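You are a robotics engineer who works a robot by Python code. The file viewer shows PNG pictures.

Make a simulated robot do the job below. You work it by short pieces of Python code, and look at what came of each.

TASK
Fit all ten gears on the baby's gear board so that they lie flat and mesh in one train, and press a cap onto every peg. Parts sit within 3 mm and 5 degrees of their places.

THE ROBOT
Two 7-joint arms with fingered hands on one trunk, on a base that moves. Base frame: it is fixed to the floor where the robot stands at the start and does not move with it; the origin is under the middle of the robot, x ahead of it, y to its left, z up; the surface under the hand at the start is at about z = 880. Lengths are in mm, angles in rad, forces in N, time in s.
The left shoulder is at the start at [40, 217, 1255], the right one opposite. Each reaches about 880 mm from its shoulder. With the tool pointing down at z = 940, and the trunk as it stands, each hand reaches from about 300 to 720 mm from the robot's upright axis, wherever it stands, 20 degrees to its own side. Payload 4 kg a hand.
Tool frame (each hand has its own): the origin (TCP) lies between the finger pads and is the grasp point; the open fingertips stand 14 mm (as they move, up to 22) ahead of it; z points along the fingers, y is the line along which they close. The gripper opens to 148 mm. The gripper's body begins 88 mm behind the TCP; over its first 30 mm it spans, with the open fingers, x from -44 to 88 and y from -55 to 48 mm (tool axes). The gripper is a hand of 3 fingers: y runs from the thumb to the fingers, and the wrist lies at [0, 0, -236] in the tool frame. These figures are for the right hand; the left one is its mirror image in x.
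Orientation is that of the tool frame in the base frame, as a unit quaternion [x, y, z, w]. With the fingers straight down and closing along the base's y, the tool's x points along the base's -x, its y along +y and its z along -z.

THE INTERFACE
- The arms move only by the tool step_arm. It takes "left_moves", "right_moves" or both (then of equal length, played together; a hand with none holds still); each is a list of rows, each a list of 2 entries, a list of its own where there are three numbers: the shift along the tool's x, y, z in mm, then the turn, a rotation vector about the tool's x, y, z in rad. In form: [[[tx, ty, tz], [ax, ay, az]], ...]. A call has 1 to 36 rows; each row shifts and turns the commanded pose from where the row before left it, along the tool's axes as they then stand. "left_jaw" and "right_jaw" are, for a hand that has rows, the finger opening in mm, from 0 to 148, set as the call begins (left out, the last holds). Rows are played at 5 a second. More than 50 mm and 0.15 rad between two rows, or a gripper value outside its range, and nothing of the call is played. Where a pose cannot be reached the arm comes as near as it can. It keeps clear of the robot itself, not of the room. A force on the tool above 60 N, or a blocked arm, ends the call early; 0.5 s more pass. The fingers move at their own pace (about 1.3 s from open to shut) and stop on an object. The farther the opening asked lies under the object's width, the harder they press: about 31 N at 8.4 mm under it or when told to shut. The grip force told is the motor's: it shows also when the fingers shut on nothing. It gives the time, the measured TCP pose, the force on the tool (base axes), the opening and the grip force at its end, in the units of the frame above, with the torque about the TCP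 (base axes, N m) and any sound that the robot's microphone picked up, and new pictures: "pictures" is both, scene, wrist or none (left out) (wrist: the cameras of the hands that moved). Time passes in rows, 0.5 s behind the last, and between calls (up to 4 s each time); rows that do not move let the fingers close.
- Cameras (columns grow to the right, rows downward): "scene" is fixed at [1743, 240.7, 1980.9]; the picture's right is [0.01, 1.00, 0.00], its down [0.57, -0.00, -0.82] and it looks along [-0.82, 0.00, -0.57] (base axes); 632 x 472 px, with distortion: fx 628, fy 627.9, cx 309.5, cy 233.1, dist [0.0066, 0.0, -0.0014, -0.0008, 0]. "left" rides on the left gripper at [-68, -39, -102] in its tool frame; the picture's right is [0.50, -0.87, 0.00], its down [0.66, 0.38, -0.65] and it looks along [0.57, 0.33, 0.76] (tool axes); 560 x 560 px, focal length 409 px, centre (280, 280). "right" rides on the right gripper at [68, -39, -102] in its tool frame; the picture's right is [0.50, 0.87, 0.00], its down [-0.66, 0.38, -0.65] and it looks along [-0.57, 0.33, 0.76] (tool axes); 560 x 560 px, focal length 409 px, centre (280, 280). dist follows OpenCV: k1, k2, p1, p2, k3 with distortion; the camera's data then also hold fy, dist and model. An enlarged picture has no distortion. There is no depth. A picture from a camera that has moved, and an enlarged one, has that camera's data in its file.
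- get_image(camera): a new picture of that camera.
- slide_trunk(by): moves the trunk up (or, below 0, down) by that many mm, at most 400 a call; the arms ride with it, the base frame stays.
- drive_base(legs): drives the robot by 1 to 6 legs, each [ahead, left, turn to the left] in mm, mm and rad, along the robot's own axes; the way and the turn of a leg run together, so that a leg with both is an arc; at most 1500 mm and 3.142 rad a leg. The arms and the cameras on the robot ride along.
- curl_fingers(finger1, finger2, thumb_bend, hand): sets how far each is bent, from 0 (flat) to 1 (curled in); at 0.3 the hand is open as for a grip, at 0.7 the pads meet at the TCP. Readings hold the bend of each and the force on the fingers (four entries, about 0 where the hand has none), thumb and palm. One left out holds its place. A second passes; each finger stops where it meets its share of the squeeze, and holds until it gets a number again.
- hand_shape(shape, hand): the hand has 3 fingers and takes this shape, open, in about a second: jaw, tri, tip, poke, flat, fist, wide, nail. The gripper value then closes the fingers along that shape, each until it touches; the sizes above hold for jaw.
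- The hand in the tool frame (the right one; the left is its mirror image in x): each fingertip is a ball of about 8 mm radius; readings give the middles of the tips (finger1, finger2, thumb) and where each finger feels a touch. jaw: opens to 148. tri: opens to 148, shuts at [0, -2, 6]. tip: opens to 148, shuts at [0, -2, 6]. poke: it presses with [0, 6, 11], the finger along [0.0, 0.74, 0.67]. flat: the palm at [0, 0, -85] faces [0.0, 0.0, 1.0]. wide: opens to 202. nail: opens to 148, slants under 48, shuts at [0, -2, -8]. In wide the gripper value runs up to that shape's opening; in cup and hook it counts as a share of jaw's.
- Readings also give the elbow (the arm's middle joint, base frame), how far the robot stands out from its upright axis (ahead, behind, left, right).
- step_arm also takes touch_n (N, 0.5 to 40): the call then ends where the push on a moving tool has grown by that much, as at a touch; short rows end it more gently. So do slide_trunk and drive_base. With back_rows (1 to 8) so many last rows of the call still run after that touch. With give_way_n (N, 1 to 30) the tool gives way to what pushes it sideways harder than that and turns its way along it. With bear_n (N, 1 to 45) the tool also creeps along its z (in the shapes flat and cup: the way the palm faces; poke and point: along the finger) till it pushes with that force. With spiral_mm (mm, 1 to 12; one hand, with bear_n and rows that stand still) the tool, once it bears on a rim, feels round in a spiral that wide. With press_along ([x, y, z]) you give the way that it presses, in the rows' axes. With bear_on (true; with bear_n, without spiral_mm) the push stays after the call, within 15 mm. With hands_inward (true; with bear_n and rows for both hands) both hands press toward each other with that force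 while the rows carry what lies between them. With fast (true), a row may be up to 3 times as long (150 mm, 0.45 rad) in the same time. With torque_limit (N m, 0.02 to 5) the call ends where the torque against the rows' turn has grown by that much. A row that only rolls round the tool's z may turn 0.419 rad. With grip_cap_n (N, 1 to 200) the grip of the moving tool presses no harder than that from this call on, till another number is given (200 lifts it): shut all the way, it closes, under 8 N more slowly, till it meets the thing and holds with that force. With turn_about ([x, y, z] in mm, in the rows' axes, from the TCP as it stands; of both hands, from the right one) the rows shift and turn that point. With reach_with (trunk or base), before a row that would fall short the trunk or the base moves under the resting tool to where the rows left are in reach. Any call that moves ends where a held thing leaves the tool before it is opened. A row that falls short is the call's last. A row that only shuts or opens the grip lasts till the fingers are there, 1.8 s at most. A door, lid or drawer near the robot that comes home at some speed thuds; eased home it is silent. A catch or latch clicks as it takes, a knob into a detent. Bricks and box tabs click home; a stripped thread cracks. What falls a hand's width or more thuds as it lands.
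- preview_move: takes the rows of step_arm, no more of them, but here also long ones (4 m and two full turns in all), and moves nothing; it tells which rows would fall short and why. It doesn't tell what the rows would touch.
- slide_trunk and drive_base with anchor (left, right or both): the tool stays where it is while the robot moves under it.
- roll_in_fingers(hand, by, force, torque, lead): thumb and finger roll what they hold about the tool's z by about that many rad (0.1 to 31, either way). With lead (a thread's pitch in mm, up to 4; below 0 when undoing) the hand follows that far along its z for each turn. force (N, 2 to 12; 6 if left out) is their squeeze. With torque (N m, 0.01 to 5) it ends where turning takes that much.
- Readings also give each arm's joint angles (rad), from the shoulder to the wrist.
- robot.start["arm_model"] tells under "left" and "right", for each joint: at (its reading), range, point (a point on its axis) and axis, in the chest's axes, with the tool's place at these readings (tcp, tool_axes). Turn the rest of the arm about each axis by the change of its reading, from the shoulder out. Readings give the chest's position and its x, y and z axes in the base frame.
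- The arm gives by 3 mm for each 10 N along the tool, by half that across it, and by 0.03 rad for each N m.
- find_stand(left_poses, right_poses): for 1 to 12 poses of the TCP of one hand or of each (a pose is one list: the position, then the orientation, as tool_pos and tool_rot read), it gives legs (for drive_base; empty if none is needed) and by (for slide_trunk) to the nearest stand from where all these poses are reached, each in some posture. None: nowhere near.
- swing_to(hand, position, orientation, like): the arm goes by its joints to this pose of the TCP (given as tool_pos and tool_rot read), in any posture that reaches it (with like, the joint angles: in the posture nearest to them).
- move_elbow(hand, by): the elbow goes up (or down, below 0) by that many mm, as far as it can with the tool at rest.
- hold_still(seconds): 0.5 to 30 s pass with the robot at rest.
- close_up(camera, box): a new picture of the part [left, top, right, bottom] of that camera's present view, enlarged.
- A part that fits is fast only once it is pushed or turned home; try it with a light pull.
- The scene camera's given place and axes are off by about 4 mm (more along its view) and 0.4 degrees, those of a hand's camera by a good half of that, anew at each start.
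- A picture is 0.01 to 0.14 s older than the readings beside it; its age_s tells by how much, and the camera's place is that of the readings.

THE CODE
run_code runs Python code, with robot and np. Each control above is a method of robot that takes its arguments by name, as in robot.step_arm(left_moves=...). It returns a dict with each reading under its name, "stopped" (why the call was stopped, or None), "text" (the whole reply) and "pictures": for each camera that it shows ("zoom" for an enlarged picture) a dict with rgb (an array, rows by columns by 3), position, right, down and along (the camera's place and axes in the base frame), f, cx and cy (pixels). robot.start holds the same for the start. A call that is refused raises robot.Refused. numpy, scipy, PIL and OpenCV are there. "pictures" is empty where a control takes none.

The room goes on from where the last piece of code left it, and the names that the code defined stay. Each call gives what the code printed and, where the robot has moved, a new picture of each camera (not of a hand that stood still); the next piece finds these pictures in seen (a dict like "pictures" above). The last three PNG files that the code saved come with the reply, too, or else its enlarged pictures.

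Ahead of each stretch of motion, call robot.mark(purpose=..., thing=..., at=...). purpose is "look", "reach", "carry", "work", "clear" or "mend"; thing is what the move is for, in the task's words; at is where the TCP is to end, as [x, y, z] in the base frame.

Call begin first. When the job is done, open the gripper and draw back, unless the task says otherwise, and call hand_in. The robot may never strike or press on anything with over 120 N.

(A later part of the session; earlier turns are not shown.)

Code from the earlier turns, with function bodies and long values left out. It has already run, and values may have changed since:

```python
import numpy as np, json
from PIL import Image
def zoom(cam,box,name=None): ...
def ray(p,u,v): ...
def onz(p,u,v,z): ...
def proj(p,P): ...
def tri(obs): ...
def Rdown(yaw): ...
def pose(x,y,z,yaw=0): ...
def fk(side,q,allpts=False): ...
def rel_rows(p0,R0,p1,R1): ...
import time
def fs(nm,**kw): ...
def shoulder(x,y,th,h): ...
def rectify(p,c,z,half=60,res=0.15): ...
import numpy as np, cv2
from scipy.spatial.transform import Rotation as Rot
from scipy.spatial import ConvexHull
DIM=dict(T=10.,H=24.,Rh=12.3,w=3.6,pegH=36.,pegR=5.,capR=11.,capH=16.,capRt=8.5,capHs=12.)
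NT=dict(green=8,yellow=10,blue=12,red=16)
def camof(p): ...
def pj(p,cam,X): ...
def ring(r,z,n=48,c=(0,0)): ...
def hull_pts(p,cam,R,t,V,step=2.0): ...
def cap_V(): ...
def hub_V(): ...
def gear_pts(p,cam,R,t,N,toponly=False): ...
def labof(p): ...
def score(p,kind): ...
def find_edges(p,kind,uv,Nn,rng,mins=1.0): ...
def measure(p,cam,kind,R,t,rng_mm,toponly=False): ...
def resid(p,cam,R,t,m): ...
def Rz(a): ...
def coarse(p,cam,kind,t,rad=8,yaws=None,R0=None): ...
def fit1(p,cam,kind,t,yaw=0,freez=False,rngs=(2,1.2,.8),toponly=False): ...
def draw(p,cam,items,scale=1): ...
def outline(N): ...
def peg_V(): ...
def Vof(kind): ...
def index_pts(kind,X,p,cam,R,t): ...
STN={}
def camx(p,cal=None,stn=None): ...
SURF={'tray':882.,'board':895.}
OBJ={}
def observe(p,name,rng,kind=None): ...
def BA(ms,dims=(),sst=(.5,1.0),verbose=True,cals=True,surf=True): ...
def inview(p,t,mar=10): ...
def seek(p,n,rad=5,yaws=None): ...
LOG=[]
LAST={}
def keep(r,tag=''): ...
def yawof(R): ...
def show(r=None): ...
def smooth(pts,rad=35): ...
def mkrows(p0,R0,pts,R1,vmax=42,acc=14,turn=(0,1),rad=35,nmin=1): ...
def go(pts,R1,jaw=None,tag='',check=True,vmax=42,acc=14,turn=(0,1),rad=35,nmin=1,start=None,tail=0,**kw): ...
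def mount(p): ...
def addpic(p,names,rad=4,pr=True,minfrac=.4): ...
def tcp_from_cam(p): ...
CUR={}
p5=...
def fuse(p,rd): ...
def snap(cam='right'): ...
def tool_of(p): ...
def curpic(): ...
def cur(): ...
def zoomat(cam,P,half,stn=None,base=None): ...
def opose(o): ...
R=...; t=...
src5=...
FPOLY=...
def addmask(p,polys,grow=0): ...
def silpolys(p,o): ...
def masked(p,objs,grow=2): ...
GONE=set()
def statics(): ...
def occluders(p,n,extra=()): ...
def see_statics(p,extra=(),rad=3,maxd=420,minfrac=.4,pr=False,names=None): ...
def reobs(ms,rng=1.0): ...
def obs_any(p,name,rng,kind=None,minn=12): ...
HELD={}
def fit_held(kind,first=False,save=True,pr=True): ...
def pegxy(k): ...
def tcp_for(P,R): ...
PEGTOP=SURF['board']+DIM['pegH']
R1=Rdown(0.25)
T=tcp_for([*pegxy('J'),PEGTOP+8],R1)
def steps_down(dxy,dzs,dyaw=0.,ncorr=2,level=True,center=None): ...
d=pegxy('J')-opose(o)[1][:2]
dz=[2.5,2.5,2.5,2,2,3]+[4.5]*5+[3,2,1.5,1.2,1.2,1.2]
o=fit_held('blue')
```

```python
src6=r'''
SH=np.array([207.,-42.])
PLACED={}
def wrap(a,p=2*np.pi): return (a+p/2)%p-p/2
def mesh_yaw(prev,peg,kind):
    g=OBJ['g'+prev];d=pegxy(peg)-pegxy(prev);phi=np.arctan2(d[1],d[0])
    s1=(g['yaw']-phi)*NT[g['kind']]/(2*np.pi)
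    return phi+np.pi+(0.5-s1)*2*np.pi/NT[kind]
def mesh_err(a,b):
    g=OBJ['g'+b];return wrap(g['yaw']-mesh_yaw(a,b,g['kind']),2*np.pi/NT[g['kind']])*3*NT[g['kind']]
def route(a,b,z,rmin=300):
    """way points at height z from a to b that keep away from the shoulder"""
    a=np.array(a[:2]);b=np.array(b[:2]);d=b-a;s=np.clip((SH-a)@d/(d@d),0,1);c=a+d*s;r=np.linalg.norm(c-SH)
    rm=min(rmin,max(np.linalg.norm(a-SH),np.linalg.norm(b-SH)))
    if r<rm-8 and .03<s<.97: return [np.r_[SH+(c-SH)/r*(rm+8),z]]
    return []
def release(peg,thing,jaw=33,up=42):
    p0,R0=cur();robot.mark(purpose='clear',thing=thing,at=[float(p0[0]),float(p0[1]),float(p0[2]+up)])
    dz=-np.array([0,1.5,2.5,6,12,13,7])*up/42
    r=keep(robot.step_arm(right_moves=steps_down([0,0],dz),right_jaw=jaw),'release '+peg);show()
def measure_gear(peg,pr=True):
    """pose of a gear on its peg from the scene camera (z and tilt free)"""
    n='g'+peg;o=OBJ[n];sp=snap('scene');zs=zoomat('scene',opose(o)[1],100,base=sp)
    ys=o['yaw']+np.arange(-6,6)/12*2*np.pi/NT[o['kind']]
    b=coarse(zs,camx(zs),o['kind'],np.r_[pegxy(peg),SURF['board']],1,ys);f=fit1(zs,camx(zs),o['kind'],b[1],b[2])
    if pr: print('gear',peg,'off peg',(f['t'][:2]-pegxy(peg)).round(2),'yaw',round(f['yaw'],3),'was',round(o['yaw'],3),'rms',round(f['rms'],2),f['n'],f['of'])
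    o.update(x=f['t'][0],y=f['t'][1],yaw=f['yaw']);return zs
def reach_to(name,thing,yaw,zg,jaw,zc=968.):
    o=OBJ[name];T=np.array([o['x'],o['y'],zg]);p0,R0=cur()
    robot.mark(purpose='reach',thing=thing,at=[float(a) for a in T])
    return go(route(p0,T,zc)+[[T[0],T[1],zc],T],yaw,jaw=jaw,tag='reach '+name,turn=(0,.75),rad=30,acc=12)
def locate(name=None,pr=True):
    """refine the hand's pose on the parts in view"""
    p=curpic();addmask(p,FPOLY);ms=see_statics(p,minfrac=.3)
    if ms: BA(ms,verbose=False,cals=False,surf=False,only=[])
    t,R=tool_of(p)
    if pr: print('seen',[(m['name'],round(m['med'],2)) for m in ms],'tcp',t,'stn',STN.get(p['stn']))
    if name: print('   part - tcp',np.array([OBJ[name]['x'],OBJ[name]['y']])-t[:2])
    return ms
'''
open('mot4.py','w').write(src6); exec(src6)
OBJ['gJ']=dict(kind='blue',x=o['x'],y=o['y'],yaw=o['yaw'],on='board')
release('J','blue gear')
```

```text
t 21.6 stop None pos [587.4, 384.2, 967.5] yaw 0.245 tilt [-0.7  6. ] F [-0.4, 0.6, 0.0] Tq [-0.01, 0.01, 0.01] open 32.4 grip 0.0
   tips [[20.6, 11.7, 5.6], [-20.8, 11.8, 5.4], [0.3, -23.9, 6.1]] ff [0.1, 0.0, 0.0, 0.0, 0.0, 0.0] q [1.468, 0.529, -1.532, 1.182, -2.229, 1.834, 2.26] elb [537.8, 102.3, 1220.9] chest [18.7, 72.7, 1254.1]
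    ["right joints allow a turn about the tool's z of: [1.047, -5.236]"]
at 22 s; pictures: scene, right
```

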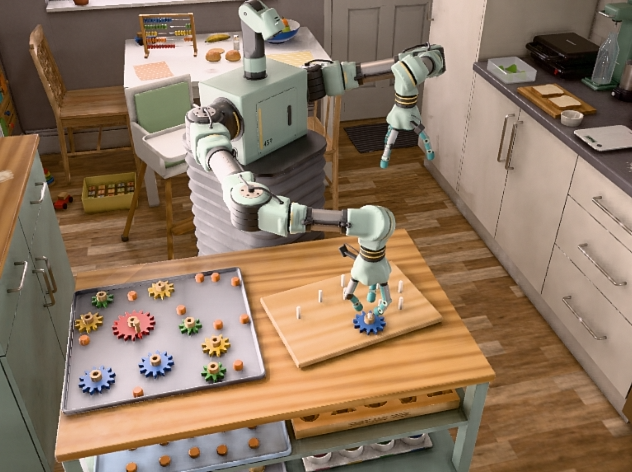

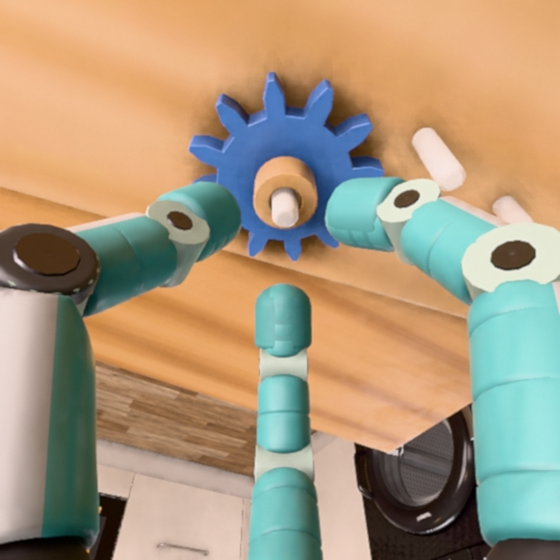

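```python
locate();measure_gear('J')
def pick_yaw(name,prev,peg,psi,lo=-0.1):
    k=OBJ[name]['kind'];per=2*np.pi/NT[k]
    D=(mesh_yaw(prev,peg,k)-OBJ[name]['yaw']-lo)%per+lo
    return psi-D
ZG=912.8
yp=pick_yaw('green_c','J','I',0.25);print('pick yaw',yp)
r=reach_to('green_c','green gear',yp,ZG+.7,38)
if r: locate('green_c')
```

```text
seen [('H', 0.06), ('I', 0.07), ('gJ', 0.11)] tcp [586.42 383.66 967.06] stn [-0.43 -0.38  0.01 -0.07  0.3   0.01]
gear J off peg [-0.6  -0.14] yaw 0.369 was 0.368 rms 0.13 94 108
pick yaw -0.32807606968492975
t 25.7 stop None pos [737.5, 18.7, 915.4] yaw -0.323 tilt [ 1.3 -4.3] F [0.0, 0.1, 0.0] Tq [-0.04, 0.0, 0.0] open 38.2 grip 0.1
   tips [[22.9, 13.2, 6.0], [-22.0, 13.0, 5.6], [-0.4, -26.7, 6.1]] ff [0.1, 0.0, 0.0, 0.0, 0.1, 0.1] q [1.218, 1.306, -1.435, 1.349, -2.101, 1.614, 2.314] elb [546.4, -179.9, 1213.7] chest [17.6, 69.8, 1253.4]
    ["right joints allow a turn about the tool's z of: [0.698, -5.411]"]
seen [('green_c', 0.11), ('c8', 0.1)] tcp [737.15  18.08 915.26] stn [-0.19 -0.07  0.43  0.36  0.07 -0.25]
   part - tcp [-3.13 -2.16]
at 26 s; pictures: scene, right, 102_zoom.png
```

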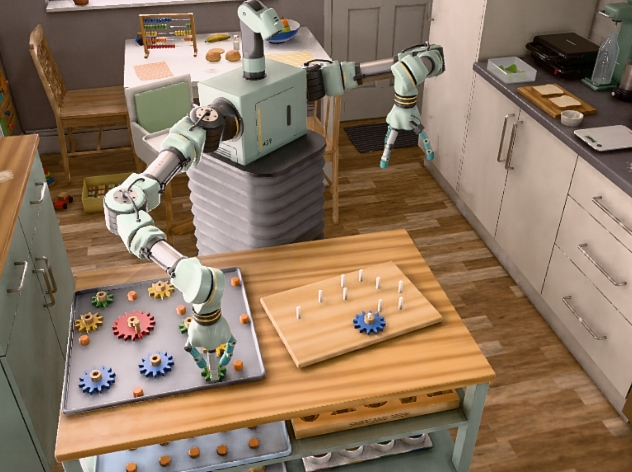

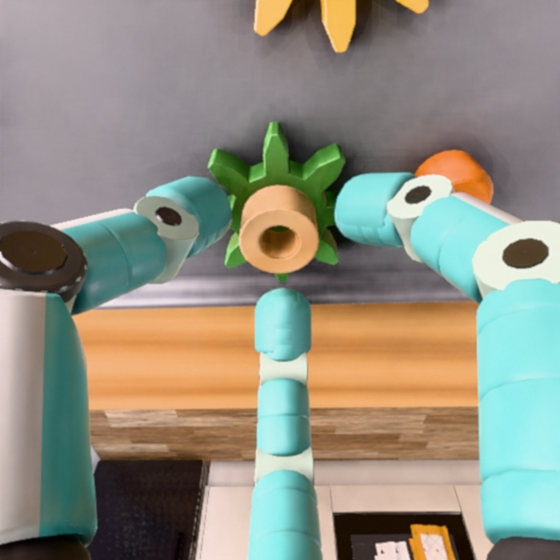

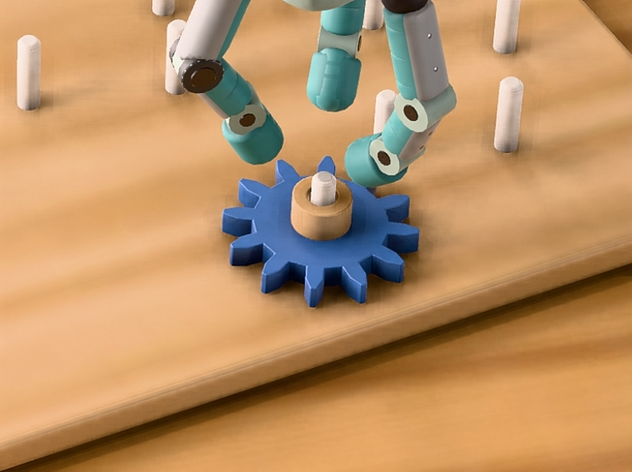

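```python
src7=r'''
VIRT={}
def sync():
    t,R=cur();VIRT.update(p=t,R=R)
def play(rows,tag,**kw):
    r=keep(robot.step_arm(right_moves=rows,**kw),tag)
    p,R=VIRT['p'],VIRT['R']
    for tr,rv in rows: p=p+R.apply(tr);R=R*Rot.from_rotvec(rv)
    VIRT.update(p=p,R=R);show()
    if r['stopped']: VIRT['p']=np.r_[p[:2],cur()[0][2]]
    return r
def go(pts,R1,jaw=None,tag='',vmax=42,acc=14,turn=(0,1),rad=35,nmin=1,tail=0,pre=(),**kw):
    if not isinstance(R1,Rot): R1=Rdown(R1)
    p,R=VIRT['p'],VIRT['R']
    for tr,rv in pre: p=p+R.apply(tr);R=R*Rot.from_rotvec(rv)
    rows=list(pre)+mkrows(p,R,pts,R1,vmax,acc,turn,rad,nmin)+[[[0,0,0],[0,0,0]]]*tail
    t=robot.preview_move(right_moves=rows)['text']
    if not t.startswith('every row'): print('NOT MOVED:',t);return None
    if jaw is not None: kw['right_jaw']=jaw
    return play(rows,tag,**kw)
def steps_down(dxy,dzs,dyaw=0.,ncorr=2,R1=None):
    p0,R0=VIRT['p'],VIRT['R']
    if R1 is None: R1=Rdown(yawof(R0)+dyaw)
    rows=[];P=p0.copy();Rp=R0;rv=(R0.inv()*R1).as_rotvec()
    for i,dz in enumerate(dzs):
        f=min(1,(i+1)/ncorr);Q=np.r_[p0[:2]+np.array(dxy)*f,P[2]-dz];Rq=R0*Rot.from_rotvec(rv*f)
        rows.append(rel_rows(P,Rp,Q,Rq));P,Rp=Q,Rq
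    return rows
def release(peg,thing,jaw=33,up=42):
    p0=VIRT['p'];robot.mark(purpose='clear',thing=thing,at=[float(p0[0]),float(p0[1]),float(p0[2]+up)])
    dz=-np.array([0,1.5,2.5,6,12,13,7])*up/42
    return play(steps_down([0,0],dz,R1=VIRT['R']),'release '+peg,right_jaw=jaw)
def grip(name,zg,force=20,tol=(2.2,1.3)):
    o=OBJ[name];sync();d=np.array([o['x'],o['y'],zg])-VIRT['p']
    if np.linalg.norm(d[:2])>tol[0] or abs(d[2])>tol[1]:
        play(steps_down(d[:2],[-d[2]],ncorr=1),'settle '+name)
    r=play([[[0,0,0],[0,0,0]]]*2,'grip '+name,right_jaw=10,grip_cap_n=force)
    GONE.add(name);t,R=cur()
    HELD.clear();HELD.update(t=np.array([-.3,1.,VIRT['p'][2]-SURF['tray']-.5]),yaw=o['yaw']-yawof(R))
    return fit_held(o['kind'],first=True)
'''
open('mot5.py','w').write(src7); exec(src7)
o=grip('green_c',ZG)
```

```text
t 26.5 stop None pos [734.4, 16.3, 913.8] yaw -0.321 tilt [-1.3  4.3] F [-1.1, -0.7, -0.5] Tq [0.0, 0.0, 0.0] open 38.2 grip 0.0
   tips [[22.9, 13.2, 6.0], [-22.0, 13.0, 5.6], [-0.4, -26.7, 6.1]] ff [0.0, 0.0, 0.0, 0.0, 0.0, 0.0] q [1.206, 1.318, -1.429, 1.365, -2.089, 1.595, 2.325] elb [541.1, -180.1, 1217.1] chest [17.6, 69.7, 1253.4]
    ["right joints allow a turn about the tool's z of: [0.698, -5.411]"]
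t 27.7 stop None pos [734.0, 16.5, 914.0] yaw -0.321 tilt [-1.3  4.3] F [0.9, -0.1, 0.3] Tq [0.01, -0.01, -0.01] open 22.2 grip 19.8
   tips [[14.5, 7.8, 4.4], [-15.4, 7.7, 5.4], [0.5, -18.6, 4.6]] ff [18.5, 18.4, 0.0, 0.0, 17.2, 0.0] q [1.206, 1.318, -1.429, 1.367, -2.089, 1.597, 2.325] elb [541.1, -180.1, 1217.1] chest [17.6, 69.8, 1253.4]
    ["right joints allow a turn about the tool's z of: [0.698, -5.411]"]
statics [('c8', 0.12)] held [('right', 34, 0.08), ('scene', 49, 0.1), ('right', 30, 0.1)]
held at [733.62  16.43 888.59] sd [np.float64(0.15), np.float64(0.1), np.float64(0.13)] yaw 0.253 tilt mrad [14. -4.] | in tool [ 0.31 -0.17 24.61] 0.573 | tcp [734.    16.38 913.2 ] stn [0.09 0.   0.01 0.36 0.14 0.12]
at 28 s; pictures: scene, right, held.png
```

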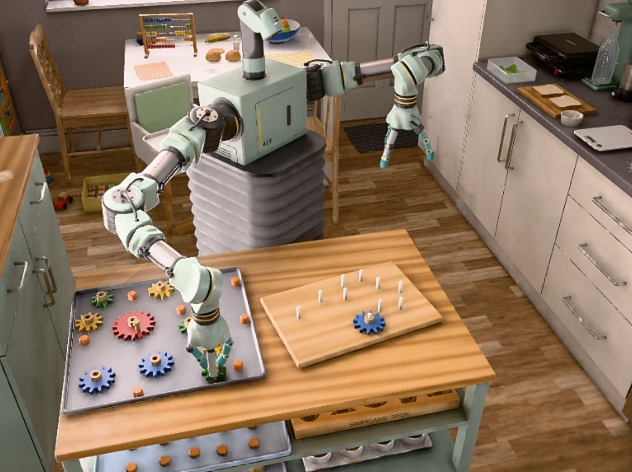

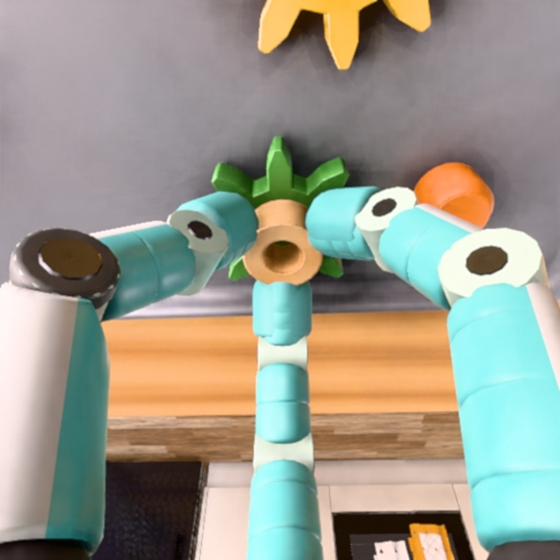

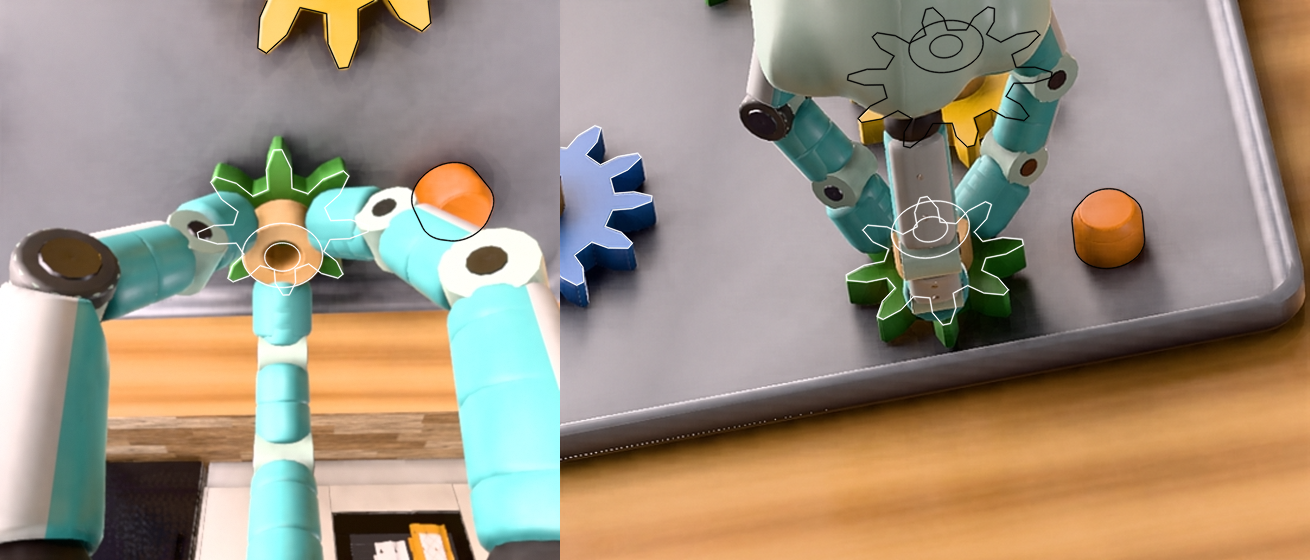

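```python
import re
def ptips(row):
    t=robot.preview_move(right_moves=[row])['text']
    return np.array(json.loads(t[t.rindex('(base frame):')+13:].strip().split('\n')[0]))
def cmdpose():
    L=1950.
    ax=[(ptips([list(L*np.eye(3)[i]),[0,0,0]])-ptips([list(-L*np.eye(3)[i]),[0,0,0]])).mean(0)/(2*L) for i in range(2)]
    M=np.stack([ax[0],ax[1],np.cross(ax[0],ax[1])],1);R=Rot.from_matrix(M)
    ps=[]
    for k,rv in enumerate([[0,0,0],[np.pi,0,0],[0,np.pi,0],[0,0,np.pi]]):
        s=np.array([.25*k]*3);ps.append(ptips([list(s),rv]).mean(0)-R.apply(s))
    return np.mean(ps,0),R
t0=time.time();pc,Rc=cmdpose();print(time.time()-t0)
print(pc,yawof(Rc),Rc.apply([0,0,1])*1000);print(VIRT['p'],yawof(VIRT['R']));t,R=cur();print(t,yawof(R),R.apply([0,0,1])*1000)
```

```text
Traceback (most recent call last):
  File "code29", line 14, in <module>
    t0=time.time();pc,Rc=cmdpose();print(time.time()-t0)
                         ~~~~~~~^^
  File "code29", line 8, in cmdpose
    ax=[(ptips([list(L*np.eye(3)[i]),[0,0,0]])-ptips([list(-L*np.eye(3)[i]),[0,0,0]])).mean(0)/(2*L) for i in range(2)]
         ~~~~~^^^^^^^^^^^^^^^^^^^^^^^^^^^^^^^^
  File "code29", line 4, in ptips
    t=robot.preview_move(right_moves=[row])['text']
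      ~~~~~~~~~~~~~~~~~~^^^^^^^^^^^^^^^^^^^
Refused: 1950.0 is not a number from -1500 to 1500
at 28 s; pictures: none, as the robot has not moved
```

```python
def cmdpose():
    L=1490.
    ax=[(ptips([[float(a) for a in L*np.eye(3)[i]],[0,0,0]])-ptips([[float(a) for a in -L*np.eye(3)[i]],[0,0,0]])).mean(0)/(2*L) for i in range(2)]
    M=np.stack([ax[0],ax[1],np.cross(ax[0],ax[1])],1);R=Rot.from_matrix(M)
    ps=[]
    for k,rv in enumerate([[0,0,0],[3.1415,0,0],[0,3.1415,0],[0,0,3.1415]]):
        s=[.25*k]*3;ps.append(ptips([s,rv]).mean(0)-R.apply(s))
    return np.mean(ps,0),R
t0=time.time();pc,Rc=cmdpose();print(time.time()-t0)
print(pc,yawof(Rc),Rc.apply([0,0,1])*1000);print(VIRT['p'],yawof(VIRT['R']));t,R=cur();print(t,yawof(R),R.apply([0,0,1])*1000)
```

```text
7.452951669692993
[734.65  15.77 913.37] -0.32408641654852727 [   1.85    2.68 -999.99]
[734.02  15.92 912.8 ] -0.32228324143045556
[734.    16.38 913.2 ] -0.32042343509242155 [  -1.42    4.72 -999.99]
at 28 s; pictures: scene
```

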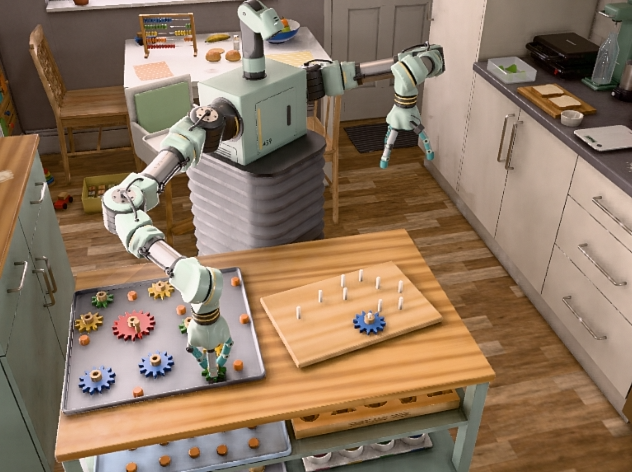

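```python
src8=r'''
def resync():
    p,R=cmdpose();VIRT.update(p=p,R=R)
def play(rows,tag,**kw):
    r=keep(robot.step_arm(right_moves=rows,**kw),tag)
    p,R=VIRT['p'],VIRT['R']
    for tr,rv in rows: p=p+R.apply(tr);R=R*Rot.from_rotvec(rv)
    VIRT.update(p=p,R=R);show()
    if r['stopped'] or 'bear_n' in kw: resync()
    return r
def show(r=None):
    r=LAST if r is None else r;R=Rot.from_quat(r['right_tool_rot'])
    print('t',r['time_s'],'pos',r['right_tool_pos'],'yaw',round(yawof(R),3),'F',r['right_contact_force'],'open',r['right_opening'],'grip',r['right_grasp_force'],'ff',r['right_finger forces'],'q',r['right_joint angles'],'elb',r['right_elbow'])
    extra=[l for l in r['text'].split('\n') if not l.startswith(('left_','right_','time_s','trunk','robot x','stands','chest','right joints allow'))]
    if extra: print('   ',extra)
def grip(name,zg,force=20,tol=(2.2,1.3)):
    o=OBJ[name];d=np.array([o['x'],o['y'],zg])-cur()[0]
    if np.linalg.norm(d[:2])>tol[0] or abs(d[2])>tol[1]:
        play(steps_down(d[:2],[-d[2]],ncorr=1),'settle '+name)
    r=play([[[0,0,0],[0,0,0]]]*2,'grip '+name,right_jaw=10,grip_cap_n=force)
    GONE.add(name);t,R=cur()
    HELD.clear();HELD.update(t=np.array([0,.3,VIRT['p'][2]-SURF['tray']-1.5]),yaw=o['yaw']-yawof(R))
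    return fit_held(o['kind'],first=True)
def place_yaw(prev,peg,psi):
    k=HELD['kind'];return psi+wrap(mesh_yaw(prev,peg,k)-HELD['yaw']-psi,2*np.pi/NT[k])
def carry(peg,thing,psi,zbot,zseat,zc=988.,rmin=310):
    R1=Rdown(psi);T=tcp_for([*pegxy(peg),zbot],R1);p0=VIRT['p']
    robot.mark(purpose='carry',thing=thing,at=[float(T[0]),float(T[1]),float(T[2]-zbot+zseat)])
    r=go([[p0[0],p0[1],zc]]+route(p0,T,zc,rmin)+[[T[0],T[1],zc],T],R1,tag='hover '+peg,turn=(.1,.88),rad=40,acc=12)
    if r is None: return None
    o=fit_held(HELD['kind']);print('offset from peg top',opose(o)[1]-[*pegxy(peg),PEGTOP],'actual-cmd',cur()[0]-VIRT['p']);return o
def seat(peg,prev):
    o=OBJ[HELD['name']];k=o['kind'];d=pegxy(peg)-opose(o)[1][:2];h=o['z']-SURF['board']
    dy=wrap(mesh_yaw(prev,peg,k)-o['yaw'],2*np.pi/NT[k]);print('correct',d,round(dy,3),'height',round(h,1))
    a=h-DIM['pegH']
    dz=[(a-1)/3]*3+[2,2,3,4.5,4.5,4.5,3,2.5,2.5,3.5,2.5,1.5,1.2,1.2,1.2]
    r=play(steps_down(d,dz,dy),'down '+peg,touch_n=4)
    o=fit_held(k);off=opose(o)[1]-[*pegxy(peg),SURF['board']]
    print('offset from seat',off,'mesh mm',round(wrap(mesh_yaw(prev,peg,k)-o['yaw'],2*np.pi/NT[k])*3*NT[k],2))
    if abs(off[2])<1.5: OBJ['g'+peg]=dict(kind=k,x=o['x'],y=o['y'],yaw=o['yaw'],on='board');return True
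    return False
'''
open('mot6.py','w').write(src8); exec(src8)
VIRT.update(p=pc,R=Rc)
measure_gear('J')
psi=place_yaw('J','I',0.25);print(psi)
o=carry('I','green gear',psi,PEGTOP+8,SURF['board'])
```

```text
gear J off peg [-0.59 -0.13] yaw 0.368 was 0.369 rms 0.13 101 108
0.251698005597063
t 31.5 pos [535.4, 421.0, 971.8] yaw 0.253 F [0.2, -0.2, -0.3] open 22.8 grip 20.3 ff [18.9, 19.2, 0.0, 0.1, 18.0, 0.1] q [1.463, 0.426, -1.503, 1.199, -2.272, 1.887, 2.346] elb [520.0, 136.3, 1218.0]
statics [('G', 0.04), ('gJ', 0.15)] held [('right', 30, 0.17), ('scene', 38, 0.13), ('right', 24, 0.05)]
held at [535.68 420.35 946.48] sd [np.float64(0.16), np.float64(0.11), np.float64(0.12)] yaw 0.805 tilt mrad [-13. -19.] | in tool [-0.38 -0.01 24.56] 0.552 | tcp [535.4  420.31 971.04] stn [ 0.24 -0.26 -0.38 -1.03 -0.79  0.32]
offset from peg top [-1.4   2.26  7.93] actual-cmd [-1.94  1.98 -0.11]
at 32 s; pictures: scene, right, held.png
```

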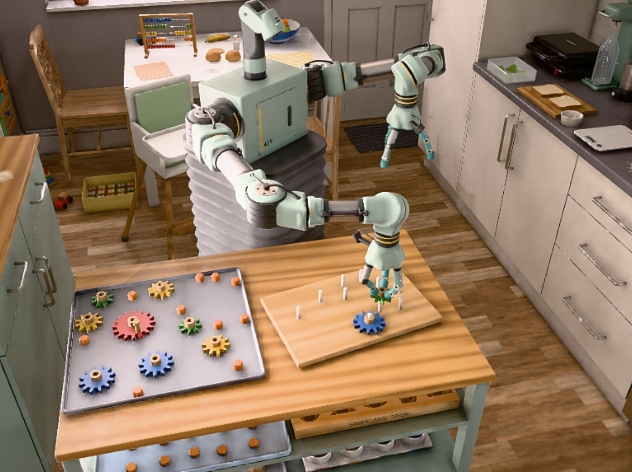

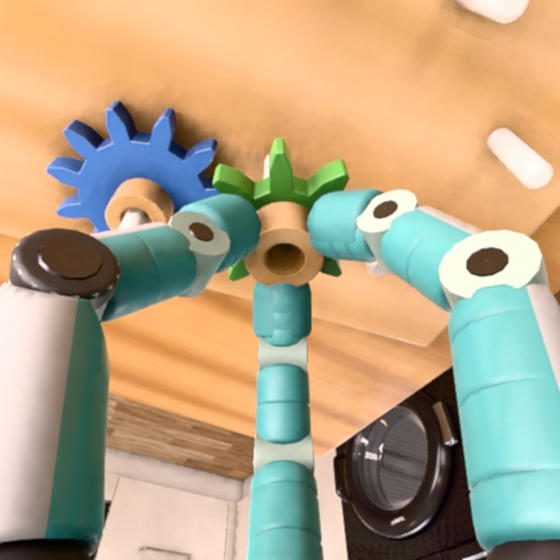

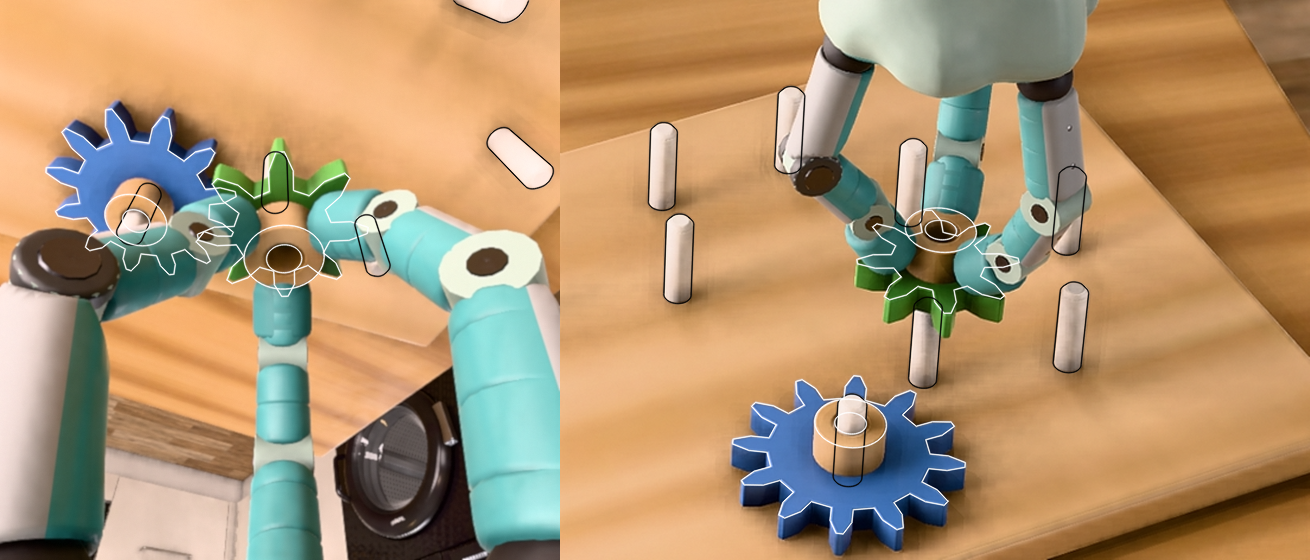

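```python
d=pegxy('I')-opose(o)[1][:2];dy=wrap(mesh_yaw('J','I','green')-o['yaw'],np.pi/4)
r=play(steps_down(d,[3,3],dy),'centre I')
o=fit_held('green');print('offset from peg top',opose(o)[1]-[*pegxy('I'),PEGTOP],'actual-cmd',cur()[0]-VIRT['p'],wrap(mesh_yaw('J','I','green')-o['yaw'],np.pi/4))
```

```text
t 32.8 pos [537.7, 417.2, 965.8] yaw 0.275 F [0.0, 0.2, 0.6] open 22.8 grip 19.7 ff [19.1, 19.1, 0.0, 0.0, 17.6, 0.1] q [1.454, 0.435, -1.506, 1.208, -2.274, 1.874, 2.332] elb [521.1, 135.0, 1215.2]
statics [('G', 0.04), ('gJ', 0.15)] held [('right', 30, 0.14), ('scene', 37, 0.14), ('right', 23, 0.05)]
held at [537.53 416.97 940.79] sd [np.float64(0.17), np.float64(0.11), np.float64(0.12)] yaw 0.832 tilt mrad [-13. -16.] | in tool [-0.19 -0.02 24.39] 0.559 | tcp [537.44 417.   965.18] stn [-0.43 -0.29 -0.3  -0.38  0.03 -1.12]
offset from peg top [ 0.45 -1.12  2.25] actual-cmd [-1.3   0.94  0.03] -0.007286186729926758
at 33 s; pictures: scene, right, held.png
```

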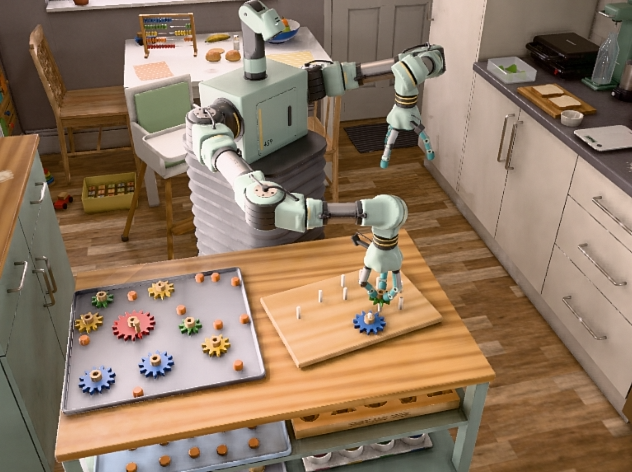

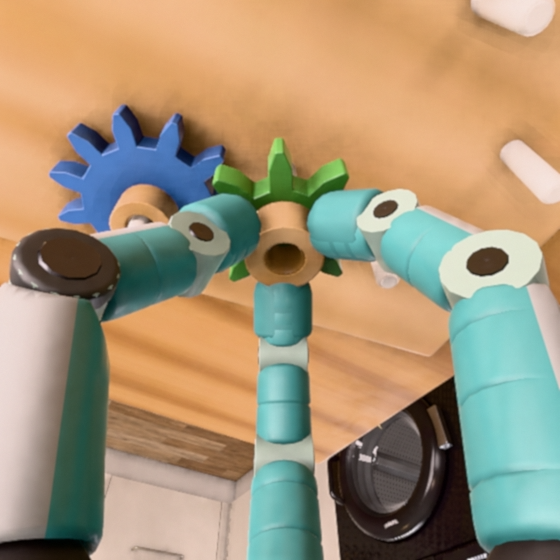

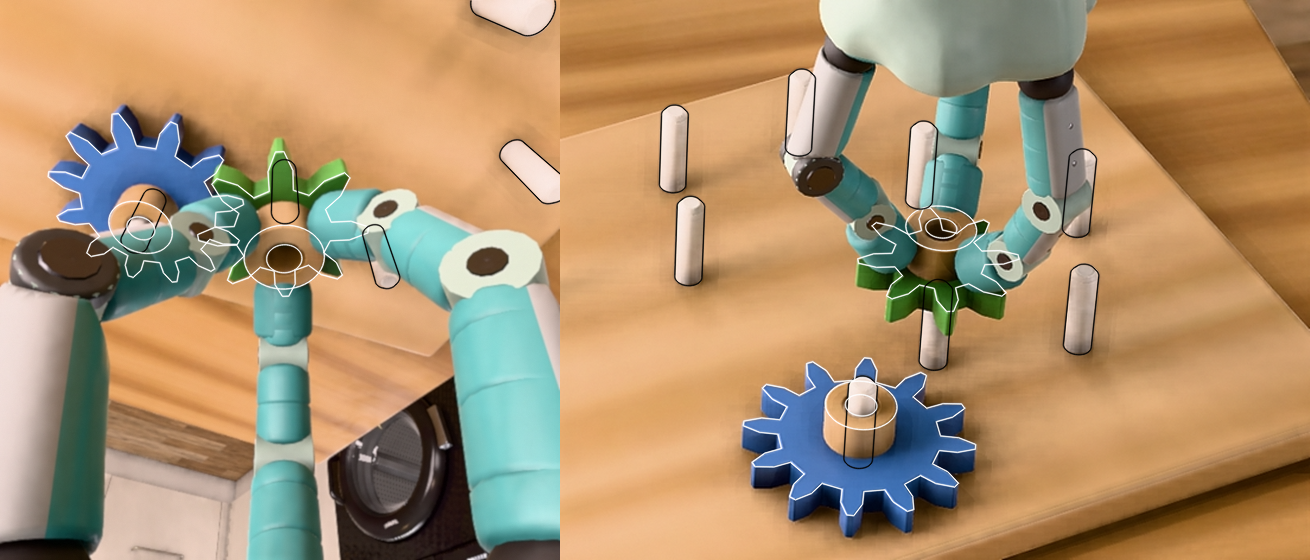

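```python
def seat(peg,prev,gain=.6):
    o=OBJ[HELD['name']];k=o['kind'];d=(pegxy(peg)-opose(o)[1][:2])*gain;h=o['z']-SURF['board']
    dy=wrap(mesh_yaw(prev,peg,k)-o['yaw'],2*np.pi/NT[k]);print('correct',d,round(dy,3),'height',round(h,1))
    a=h-DIM['pegH'];n=3 if a>5 else 1
    dz=[(a-1)/n]*n+[2,2,3,4.5,4.5,4.5,3,2.5,2.5,3.5,2.5,1.5,1.2,1.2,1.2]
    r=play(steps_down(d,dz,dy,ncorr=min(2,n)),'down '+peg,touch_n=4)
    o=fit_held(k);off=opose(o)[1]-[*pegxy(peg),SURF['board']]
    print('offset from seat',off,'mesh mm',round(wrap(mesh_yaw(prev,peg,k)-o['yaw'],2*np.pi/NT[k])*3*NT[k],2))
    if abs(off[2])<1.5: OBJ['g'+peg]=dict(kind=k,x=o['x'],y=o['y'],yaw=o['yaw'],on='board');return True
    return False
ok=seat('I','J',.4)
```

```text
correct [-0.18  0.45] -0.007 height 37.9
t 36.7 pos [538.0, 416.9, 928.2] yaw 0.265 F [-0.9, 0.1, 2.5] open 23.2 grip 19.9 ff [20.0, 19.7, 0.0, 0.0, 16.6, 0.0] q [1.384, 0.422, -1.501, 1.173, -2.29, 1.81, 2.351] elb [515.5, 136.4, 1191.3]
    ["stopped in row 16 (right hand): the force on the tool changed by as much as was asked; the commanded pose now lies on the row's line, as far along as the tool got"]
statics [('H', 0.11), ('gJ', 0.16)] held [('right', 32, 0.25), ('scene', 19, 0.12), ('right', 27, 0.05)]
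held at [537.26 417.48 902.99] sd [np.float64(0.17), np.float64(0.11), np.float64(0.12)] yaw 0.837 tilt mrad [-2. -5.] | in tool [-0.06  0.79 24.42] 0.573 | tcp [537.53 416.75 927.41] stn [-0.15 -0.3  -0.22  0.05  0.6  -1.57]
offset from seat [ 0.19 -0.61  0.1 ] mesh mm -0.28
at 37 s; pictures: scene, right, held.png
```

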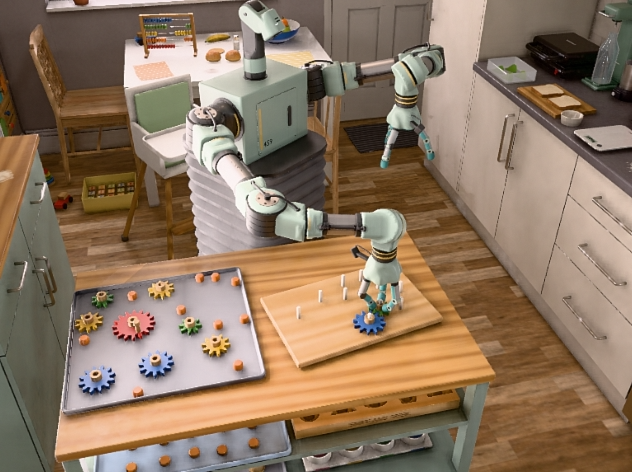

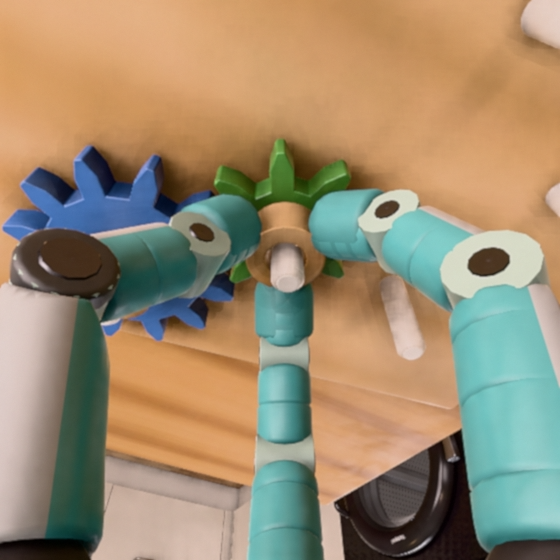

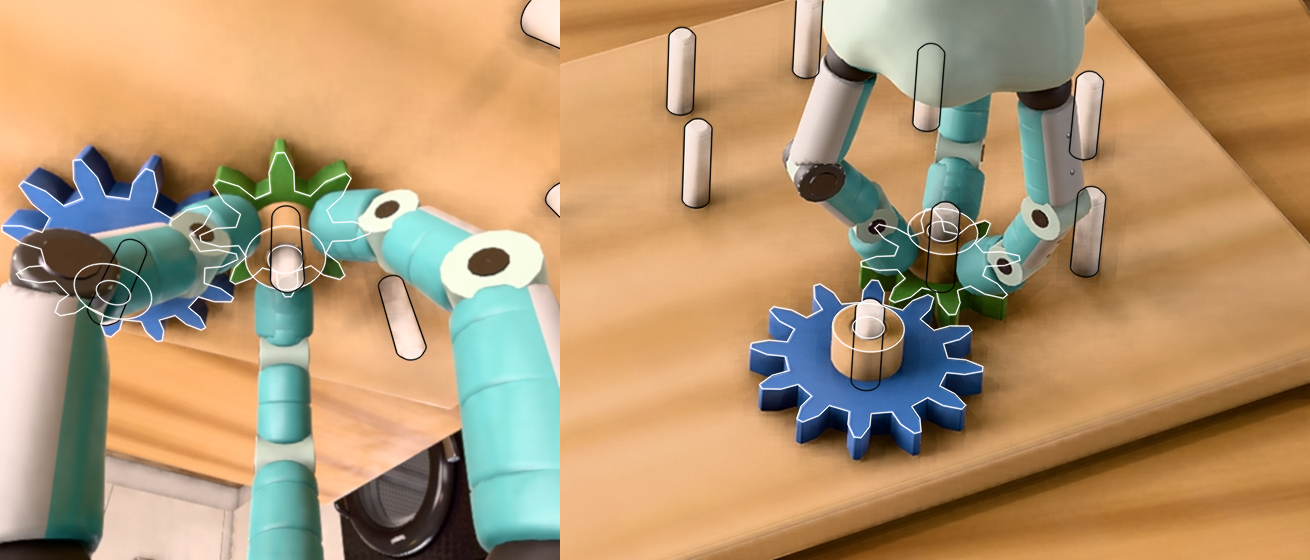

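```python
def reach_to(name,thing,yaw,zg,jaw,zc=968.,bias=(0,0)):
    o=OBJ[name];T=np.array([o['x']+bias[0],o['y']+bias[1],zg]);p0=VIRT['p']
    robot.mark(purpose='reach',thing=thing,at=[float(a) for a in T])
    r=go(route(p0,T,zc)+[[T[0],T[1],zc],T],yaw,jaw=jaw,tag='reach '+name,turn=(0,.75),rad=30,acc=12)
    if r: locate(name);print('   actual-cmd',cur()[0]-VIRT['p'])
    return r
release('I','green gear')
measure_gear('I');measure_gear('J')
PSI=dict(H=np.radians(55),G=np.radians(34),F=np.radians(12),E=np.radians(58),D=np.radians(29),C=np.radians(65),B=np.radians(10),A=np.radians(30))
yp=pick_yaw('yellow_c','I','H',PSI['H'],lo=.5);print('pick yaw',yp)
r=reach_to('yellow_c','yellow gear',yp,ZG,38)
```

```text
t 39.2 pos [537.7, 415.9, 970.5] yaw 0.265 F [0.6, 0.1, -0.1] open 32.8 grip 0.1 ff [0.0, 0.1, 0.0, 0.0, 0.1, 0.1] q [1.461, 0.438, -1.508, 1.215, -2.271, 1.881, 2.34] elb [520.5, 131.3, 1217.8]
gear I off peg [ 0.44 -0.33] yaw 0.838 was 0.837 rms 0.16 42 62
gear J off peg [-0.67 -0.16] yaw 0.37 was 0.368 rms 0.13 106 108
pick yaw 0.431000399114579
t 43.2 pos [648.4, 11.2, 912.8] yaw 0.431 F [0.3, 0.8, 0.4] open 38.0 grip 0.1 ff [0.0, 0.0, 0.1, 0.0, 0.0, 0.0] q [1.23, 1.463, -1.532, 1.78, -2.115, 1.525, 1.888] elb [518.0, -227.9, 1231.0]
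seen [('yellow_c', 0.08), ('c5', 0.13), ('c8', 0.12)] tcp [647.76  10.94 911.32] stn [-0.46 -0.05 -0.67  0.12 -0.2   0.74]
   part - tcp [ 0.62 -0.28]
   actual-cmd [-0.62  0.28 -1.48]
at 43 s; pictures: scene, right, 150_zoom.png, 152_zoom.png
```

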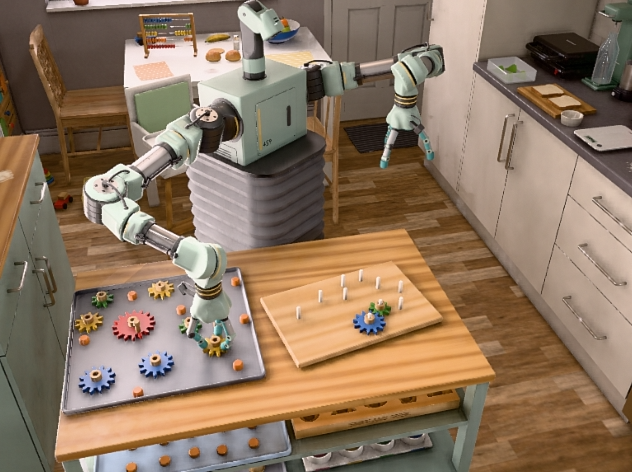

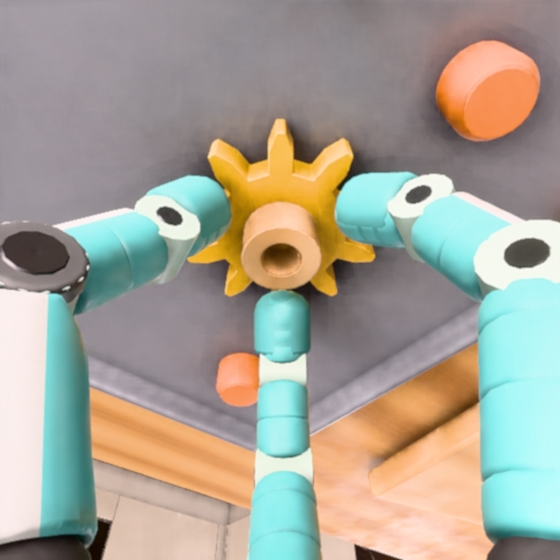

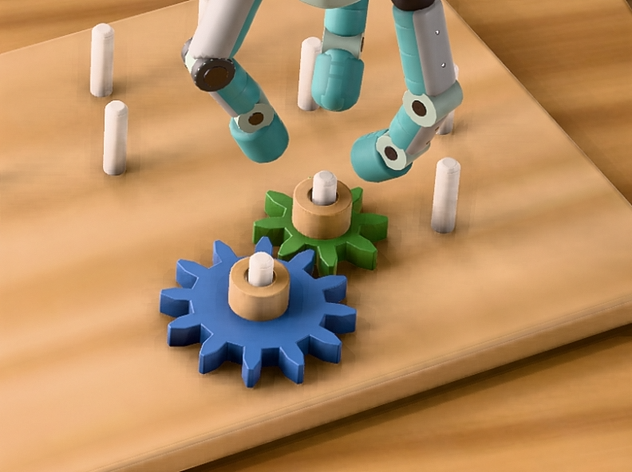

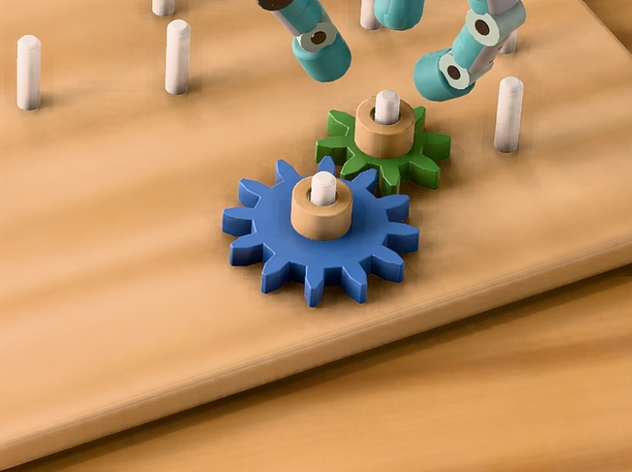

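```python
def carry(peg,thing,psi,zbot,zseat,zc=988.,rmin=310,bias=(1.,-1.)):
    R1=Rdown(psi);T=tcp_for([*(pegxy(peg)+bias),zbot],R1);p0=VIRT['p']
    robot.mark(purpose='carry',thing=thing,at=[float(T[0]),float(T[1]),float(T[2]-zbot+zseat)])
    r=go([[p0[0],p0[1],zc]]+route(p0,T,zc,rmin)+[[T[0],T[1],zc],T],R1,tag='hover '+peg,turn=(.1,.88),rad=40,acc=12)
    if r is None: return None
    o=fit_held(HELD['kind']);print('offset from peg top',opose(o)[1]-[*pegxy(peg),PEGTOP],'actual-cmd',cur()[0]-VIRT['p']);return o
def held_ok(o,lo=19,hi=28):
    ok=lo<LAST['right_opening']<hi and LAST['right_grasp_force']>10 and np.hypot(o['rx'],o['ry'])/30<.06 and np.linalg.norm(HELD['t'][:2])<3.5
    if not ok: print('GRIP LOOKS WRONG')
    return ok
o=grip('yellow_c',ZG-.4,tol=(2.2,1.7))
if held_ok(o):
    measure_gear('I')
    o=carry('H','yellow gear',place_yaw('I','H',PSI['H']),PEGTOP+8,SURF['board'])
```

```text
t 44.5 pos [648.3, 11.6, 912.8] yaw 0.431 F [-0.6, 0.3, 0.0] open 19.5 grip 19.6 ff [17.3, 18.8, 0.0, 0.1, 18.1, 0.0] q [1.23, 1.463, -1.532, 1.78, -2.115, 1.525, 1.89] elb [522.3, -225.1, 1229.7]
statics [('c5', 0.12), ('c8', 0.1)] held [('right', 57, 0.09), ('scene', 52, 0.07), ('right', 33, 0.06)]
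held at [647.38  13.17 888.03] sd [np.float64(0.12), np.float64(0.1), np.float64(0.12)] yaw 0.251 tilt mrad [-2. -4.] | in tool [-0.57  1.72 23.36] -0.178 | tcp [647.66  11.34 911.38] stn [-0.43 -0.08 -0.61  0.3   0.02  0.54]
gear I off peg [ 0.43 -0.52] yaw 0.839 was 0.838 rms 0.13 42 62
t 48.5 pos [530.0, 470.0, 973.4] yaw 1.025 F [0.9, -0.2, 0.0] open 19.5 grip 19.5 ff [17.9, 18.5, 0.1, 0.1, 17.2, 0.1] q [1.496, 0.251, -1.566, 0.918, -2.196, 1.826, 1.501] elb [484.2, 186.6, 1227.8]
statics [('F', 0.08), ('G', 0.11), ('gI', 0.08)] held [('right', 48, 0.19), ('scene', 52, 0.11), ('right', 34, 0.08)]
held at [527.9  472.35 946.65] sd [np.float64(0.14), np.float64(0.12), np.float64(0.15)] yaw 0.861 tilt mrad [ -3. -13.] | in tool [-0.68  2.02 23.79] -0.164 | tcp [529.35 470.67 970.43] stn [ 0.28  0.38 -1.23  0.09  0.24 -0.39]
offset from peg top [-1.21  1.04  8.11] actual-cmd [-1.95  1.74  0.53]
at 48 s; pictures: scene, right, held.png
```

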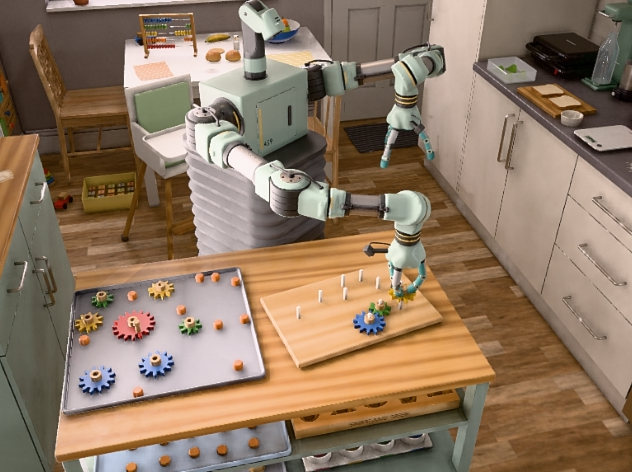

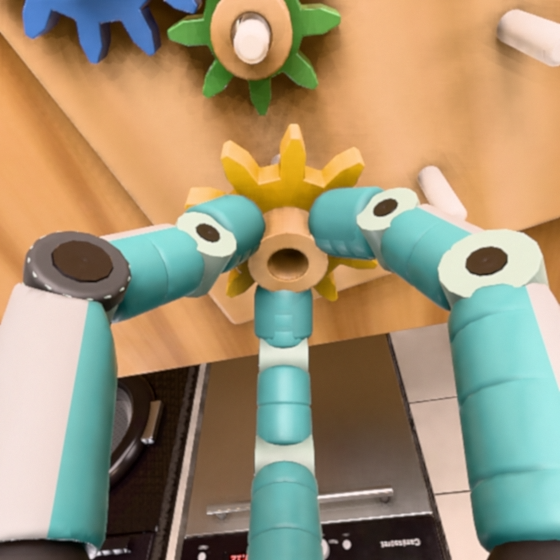

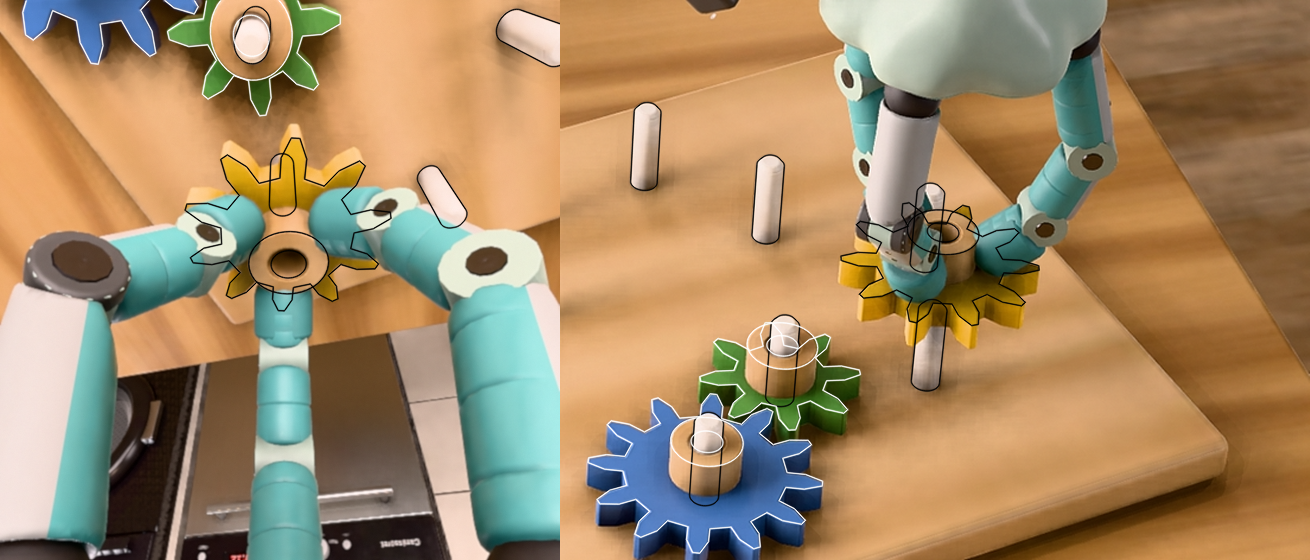

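```python
ok=seat('H','I',.55)
```

```text
correct [ 0.66 -0.57] -0.008 height 43.8
t 52.7 pos [531.4, 471.6, 926.4] yaw 1.025 F [0.6, -0.2, 1.1] open 19.5 grip 20.2 ff [20.2, 20.2, 0.0, 0.0, 17.2, 0.0] q [1.421, 0.236, -1.562, 0.871, -2.203, 1.747, 1.51] elb [476.8, 193.3, 1199.8]
    ["stopped in row 18 (right hand): the force on the tool changed by as much as was asked; the commanded pose now lies on the row's line, as far along as the tool got"]
statics [('gI', 0.08)] held [('right', 53, 0.13), ('scene', 49, 0.13), ('right', 34, 0.08)]
held at [528.81 471.93 902.87] sd [np.float64(0.14), np.float64(0.11), np.float64(0.16)] yaw 0.849 tilt mrad [-8. -4.] | in tool [-0.58  2.09 23.13] -0.177 | tcp [530.37 470.33 926.  ] stn [-0.45 -0.59 -0.08 -0.1   0.13  0.91]
offset from seat [-0.3   0.62 -0.01] mesh mm 0.12
at 53 s; pictures: scene, right, held.png
```

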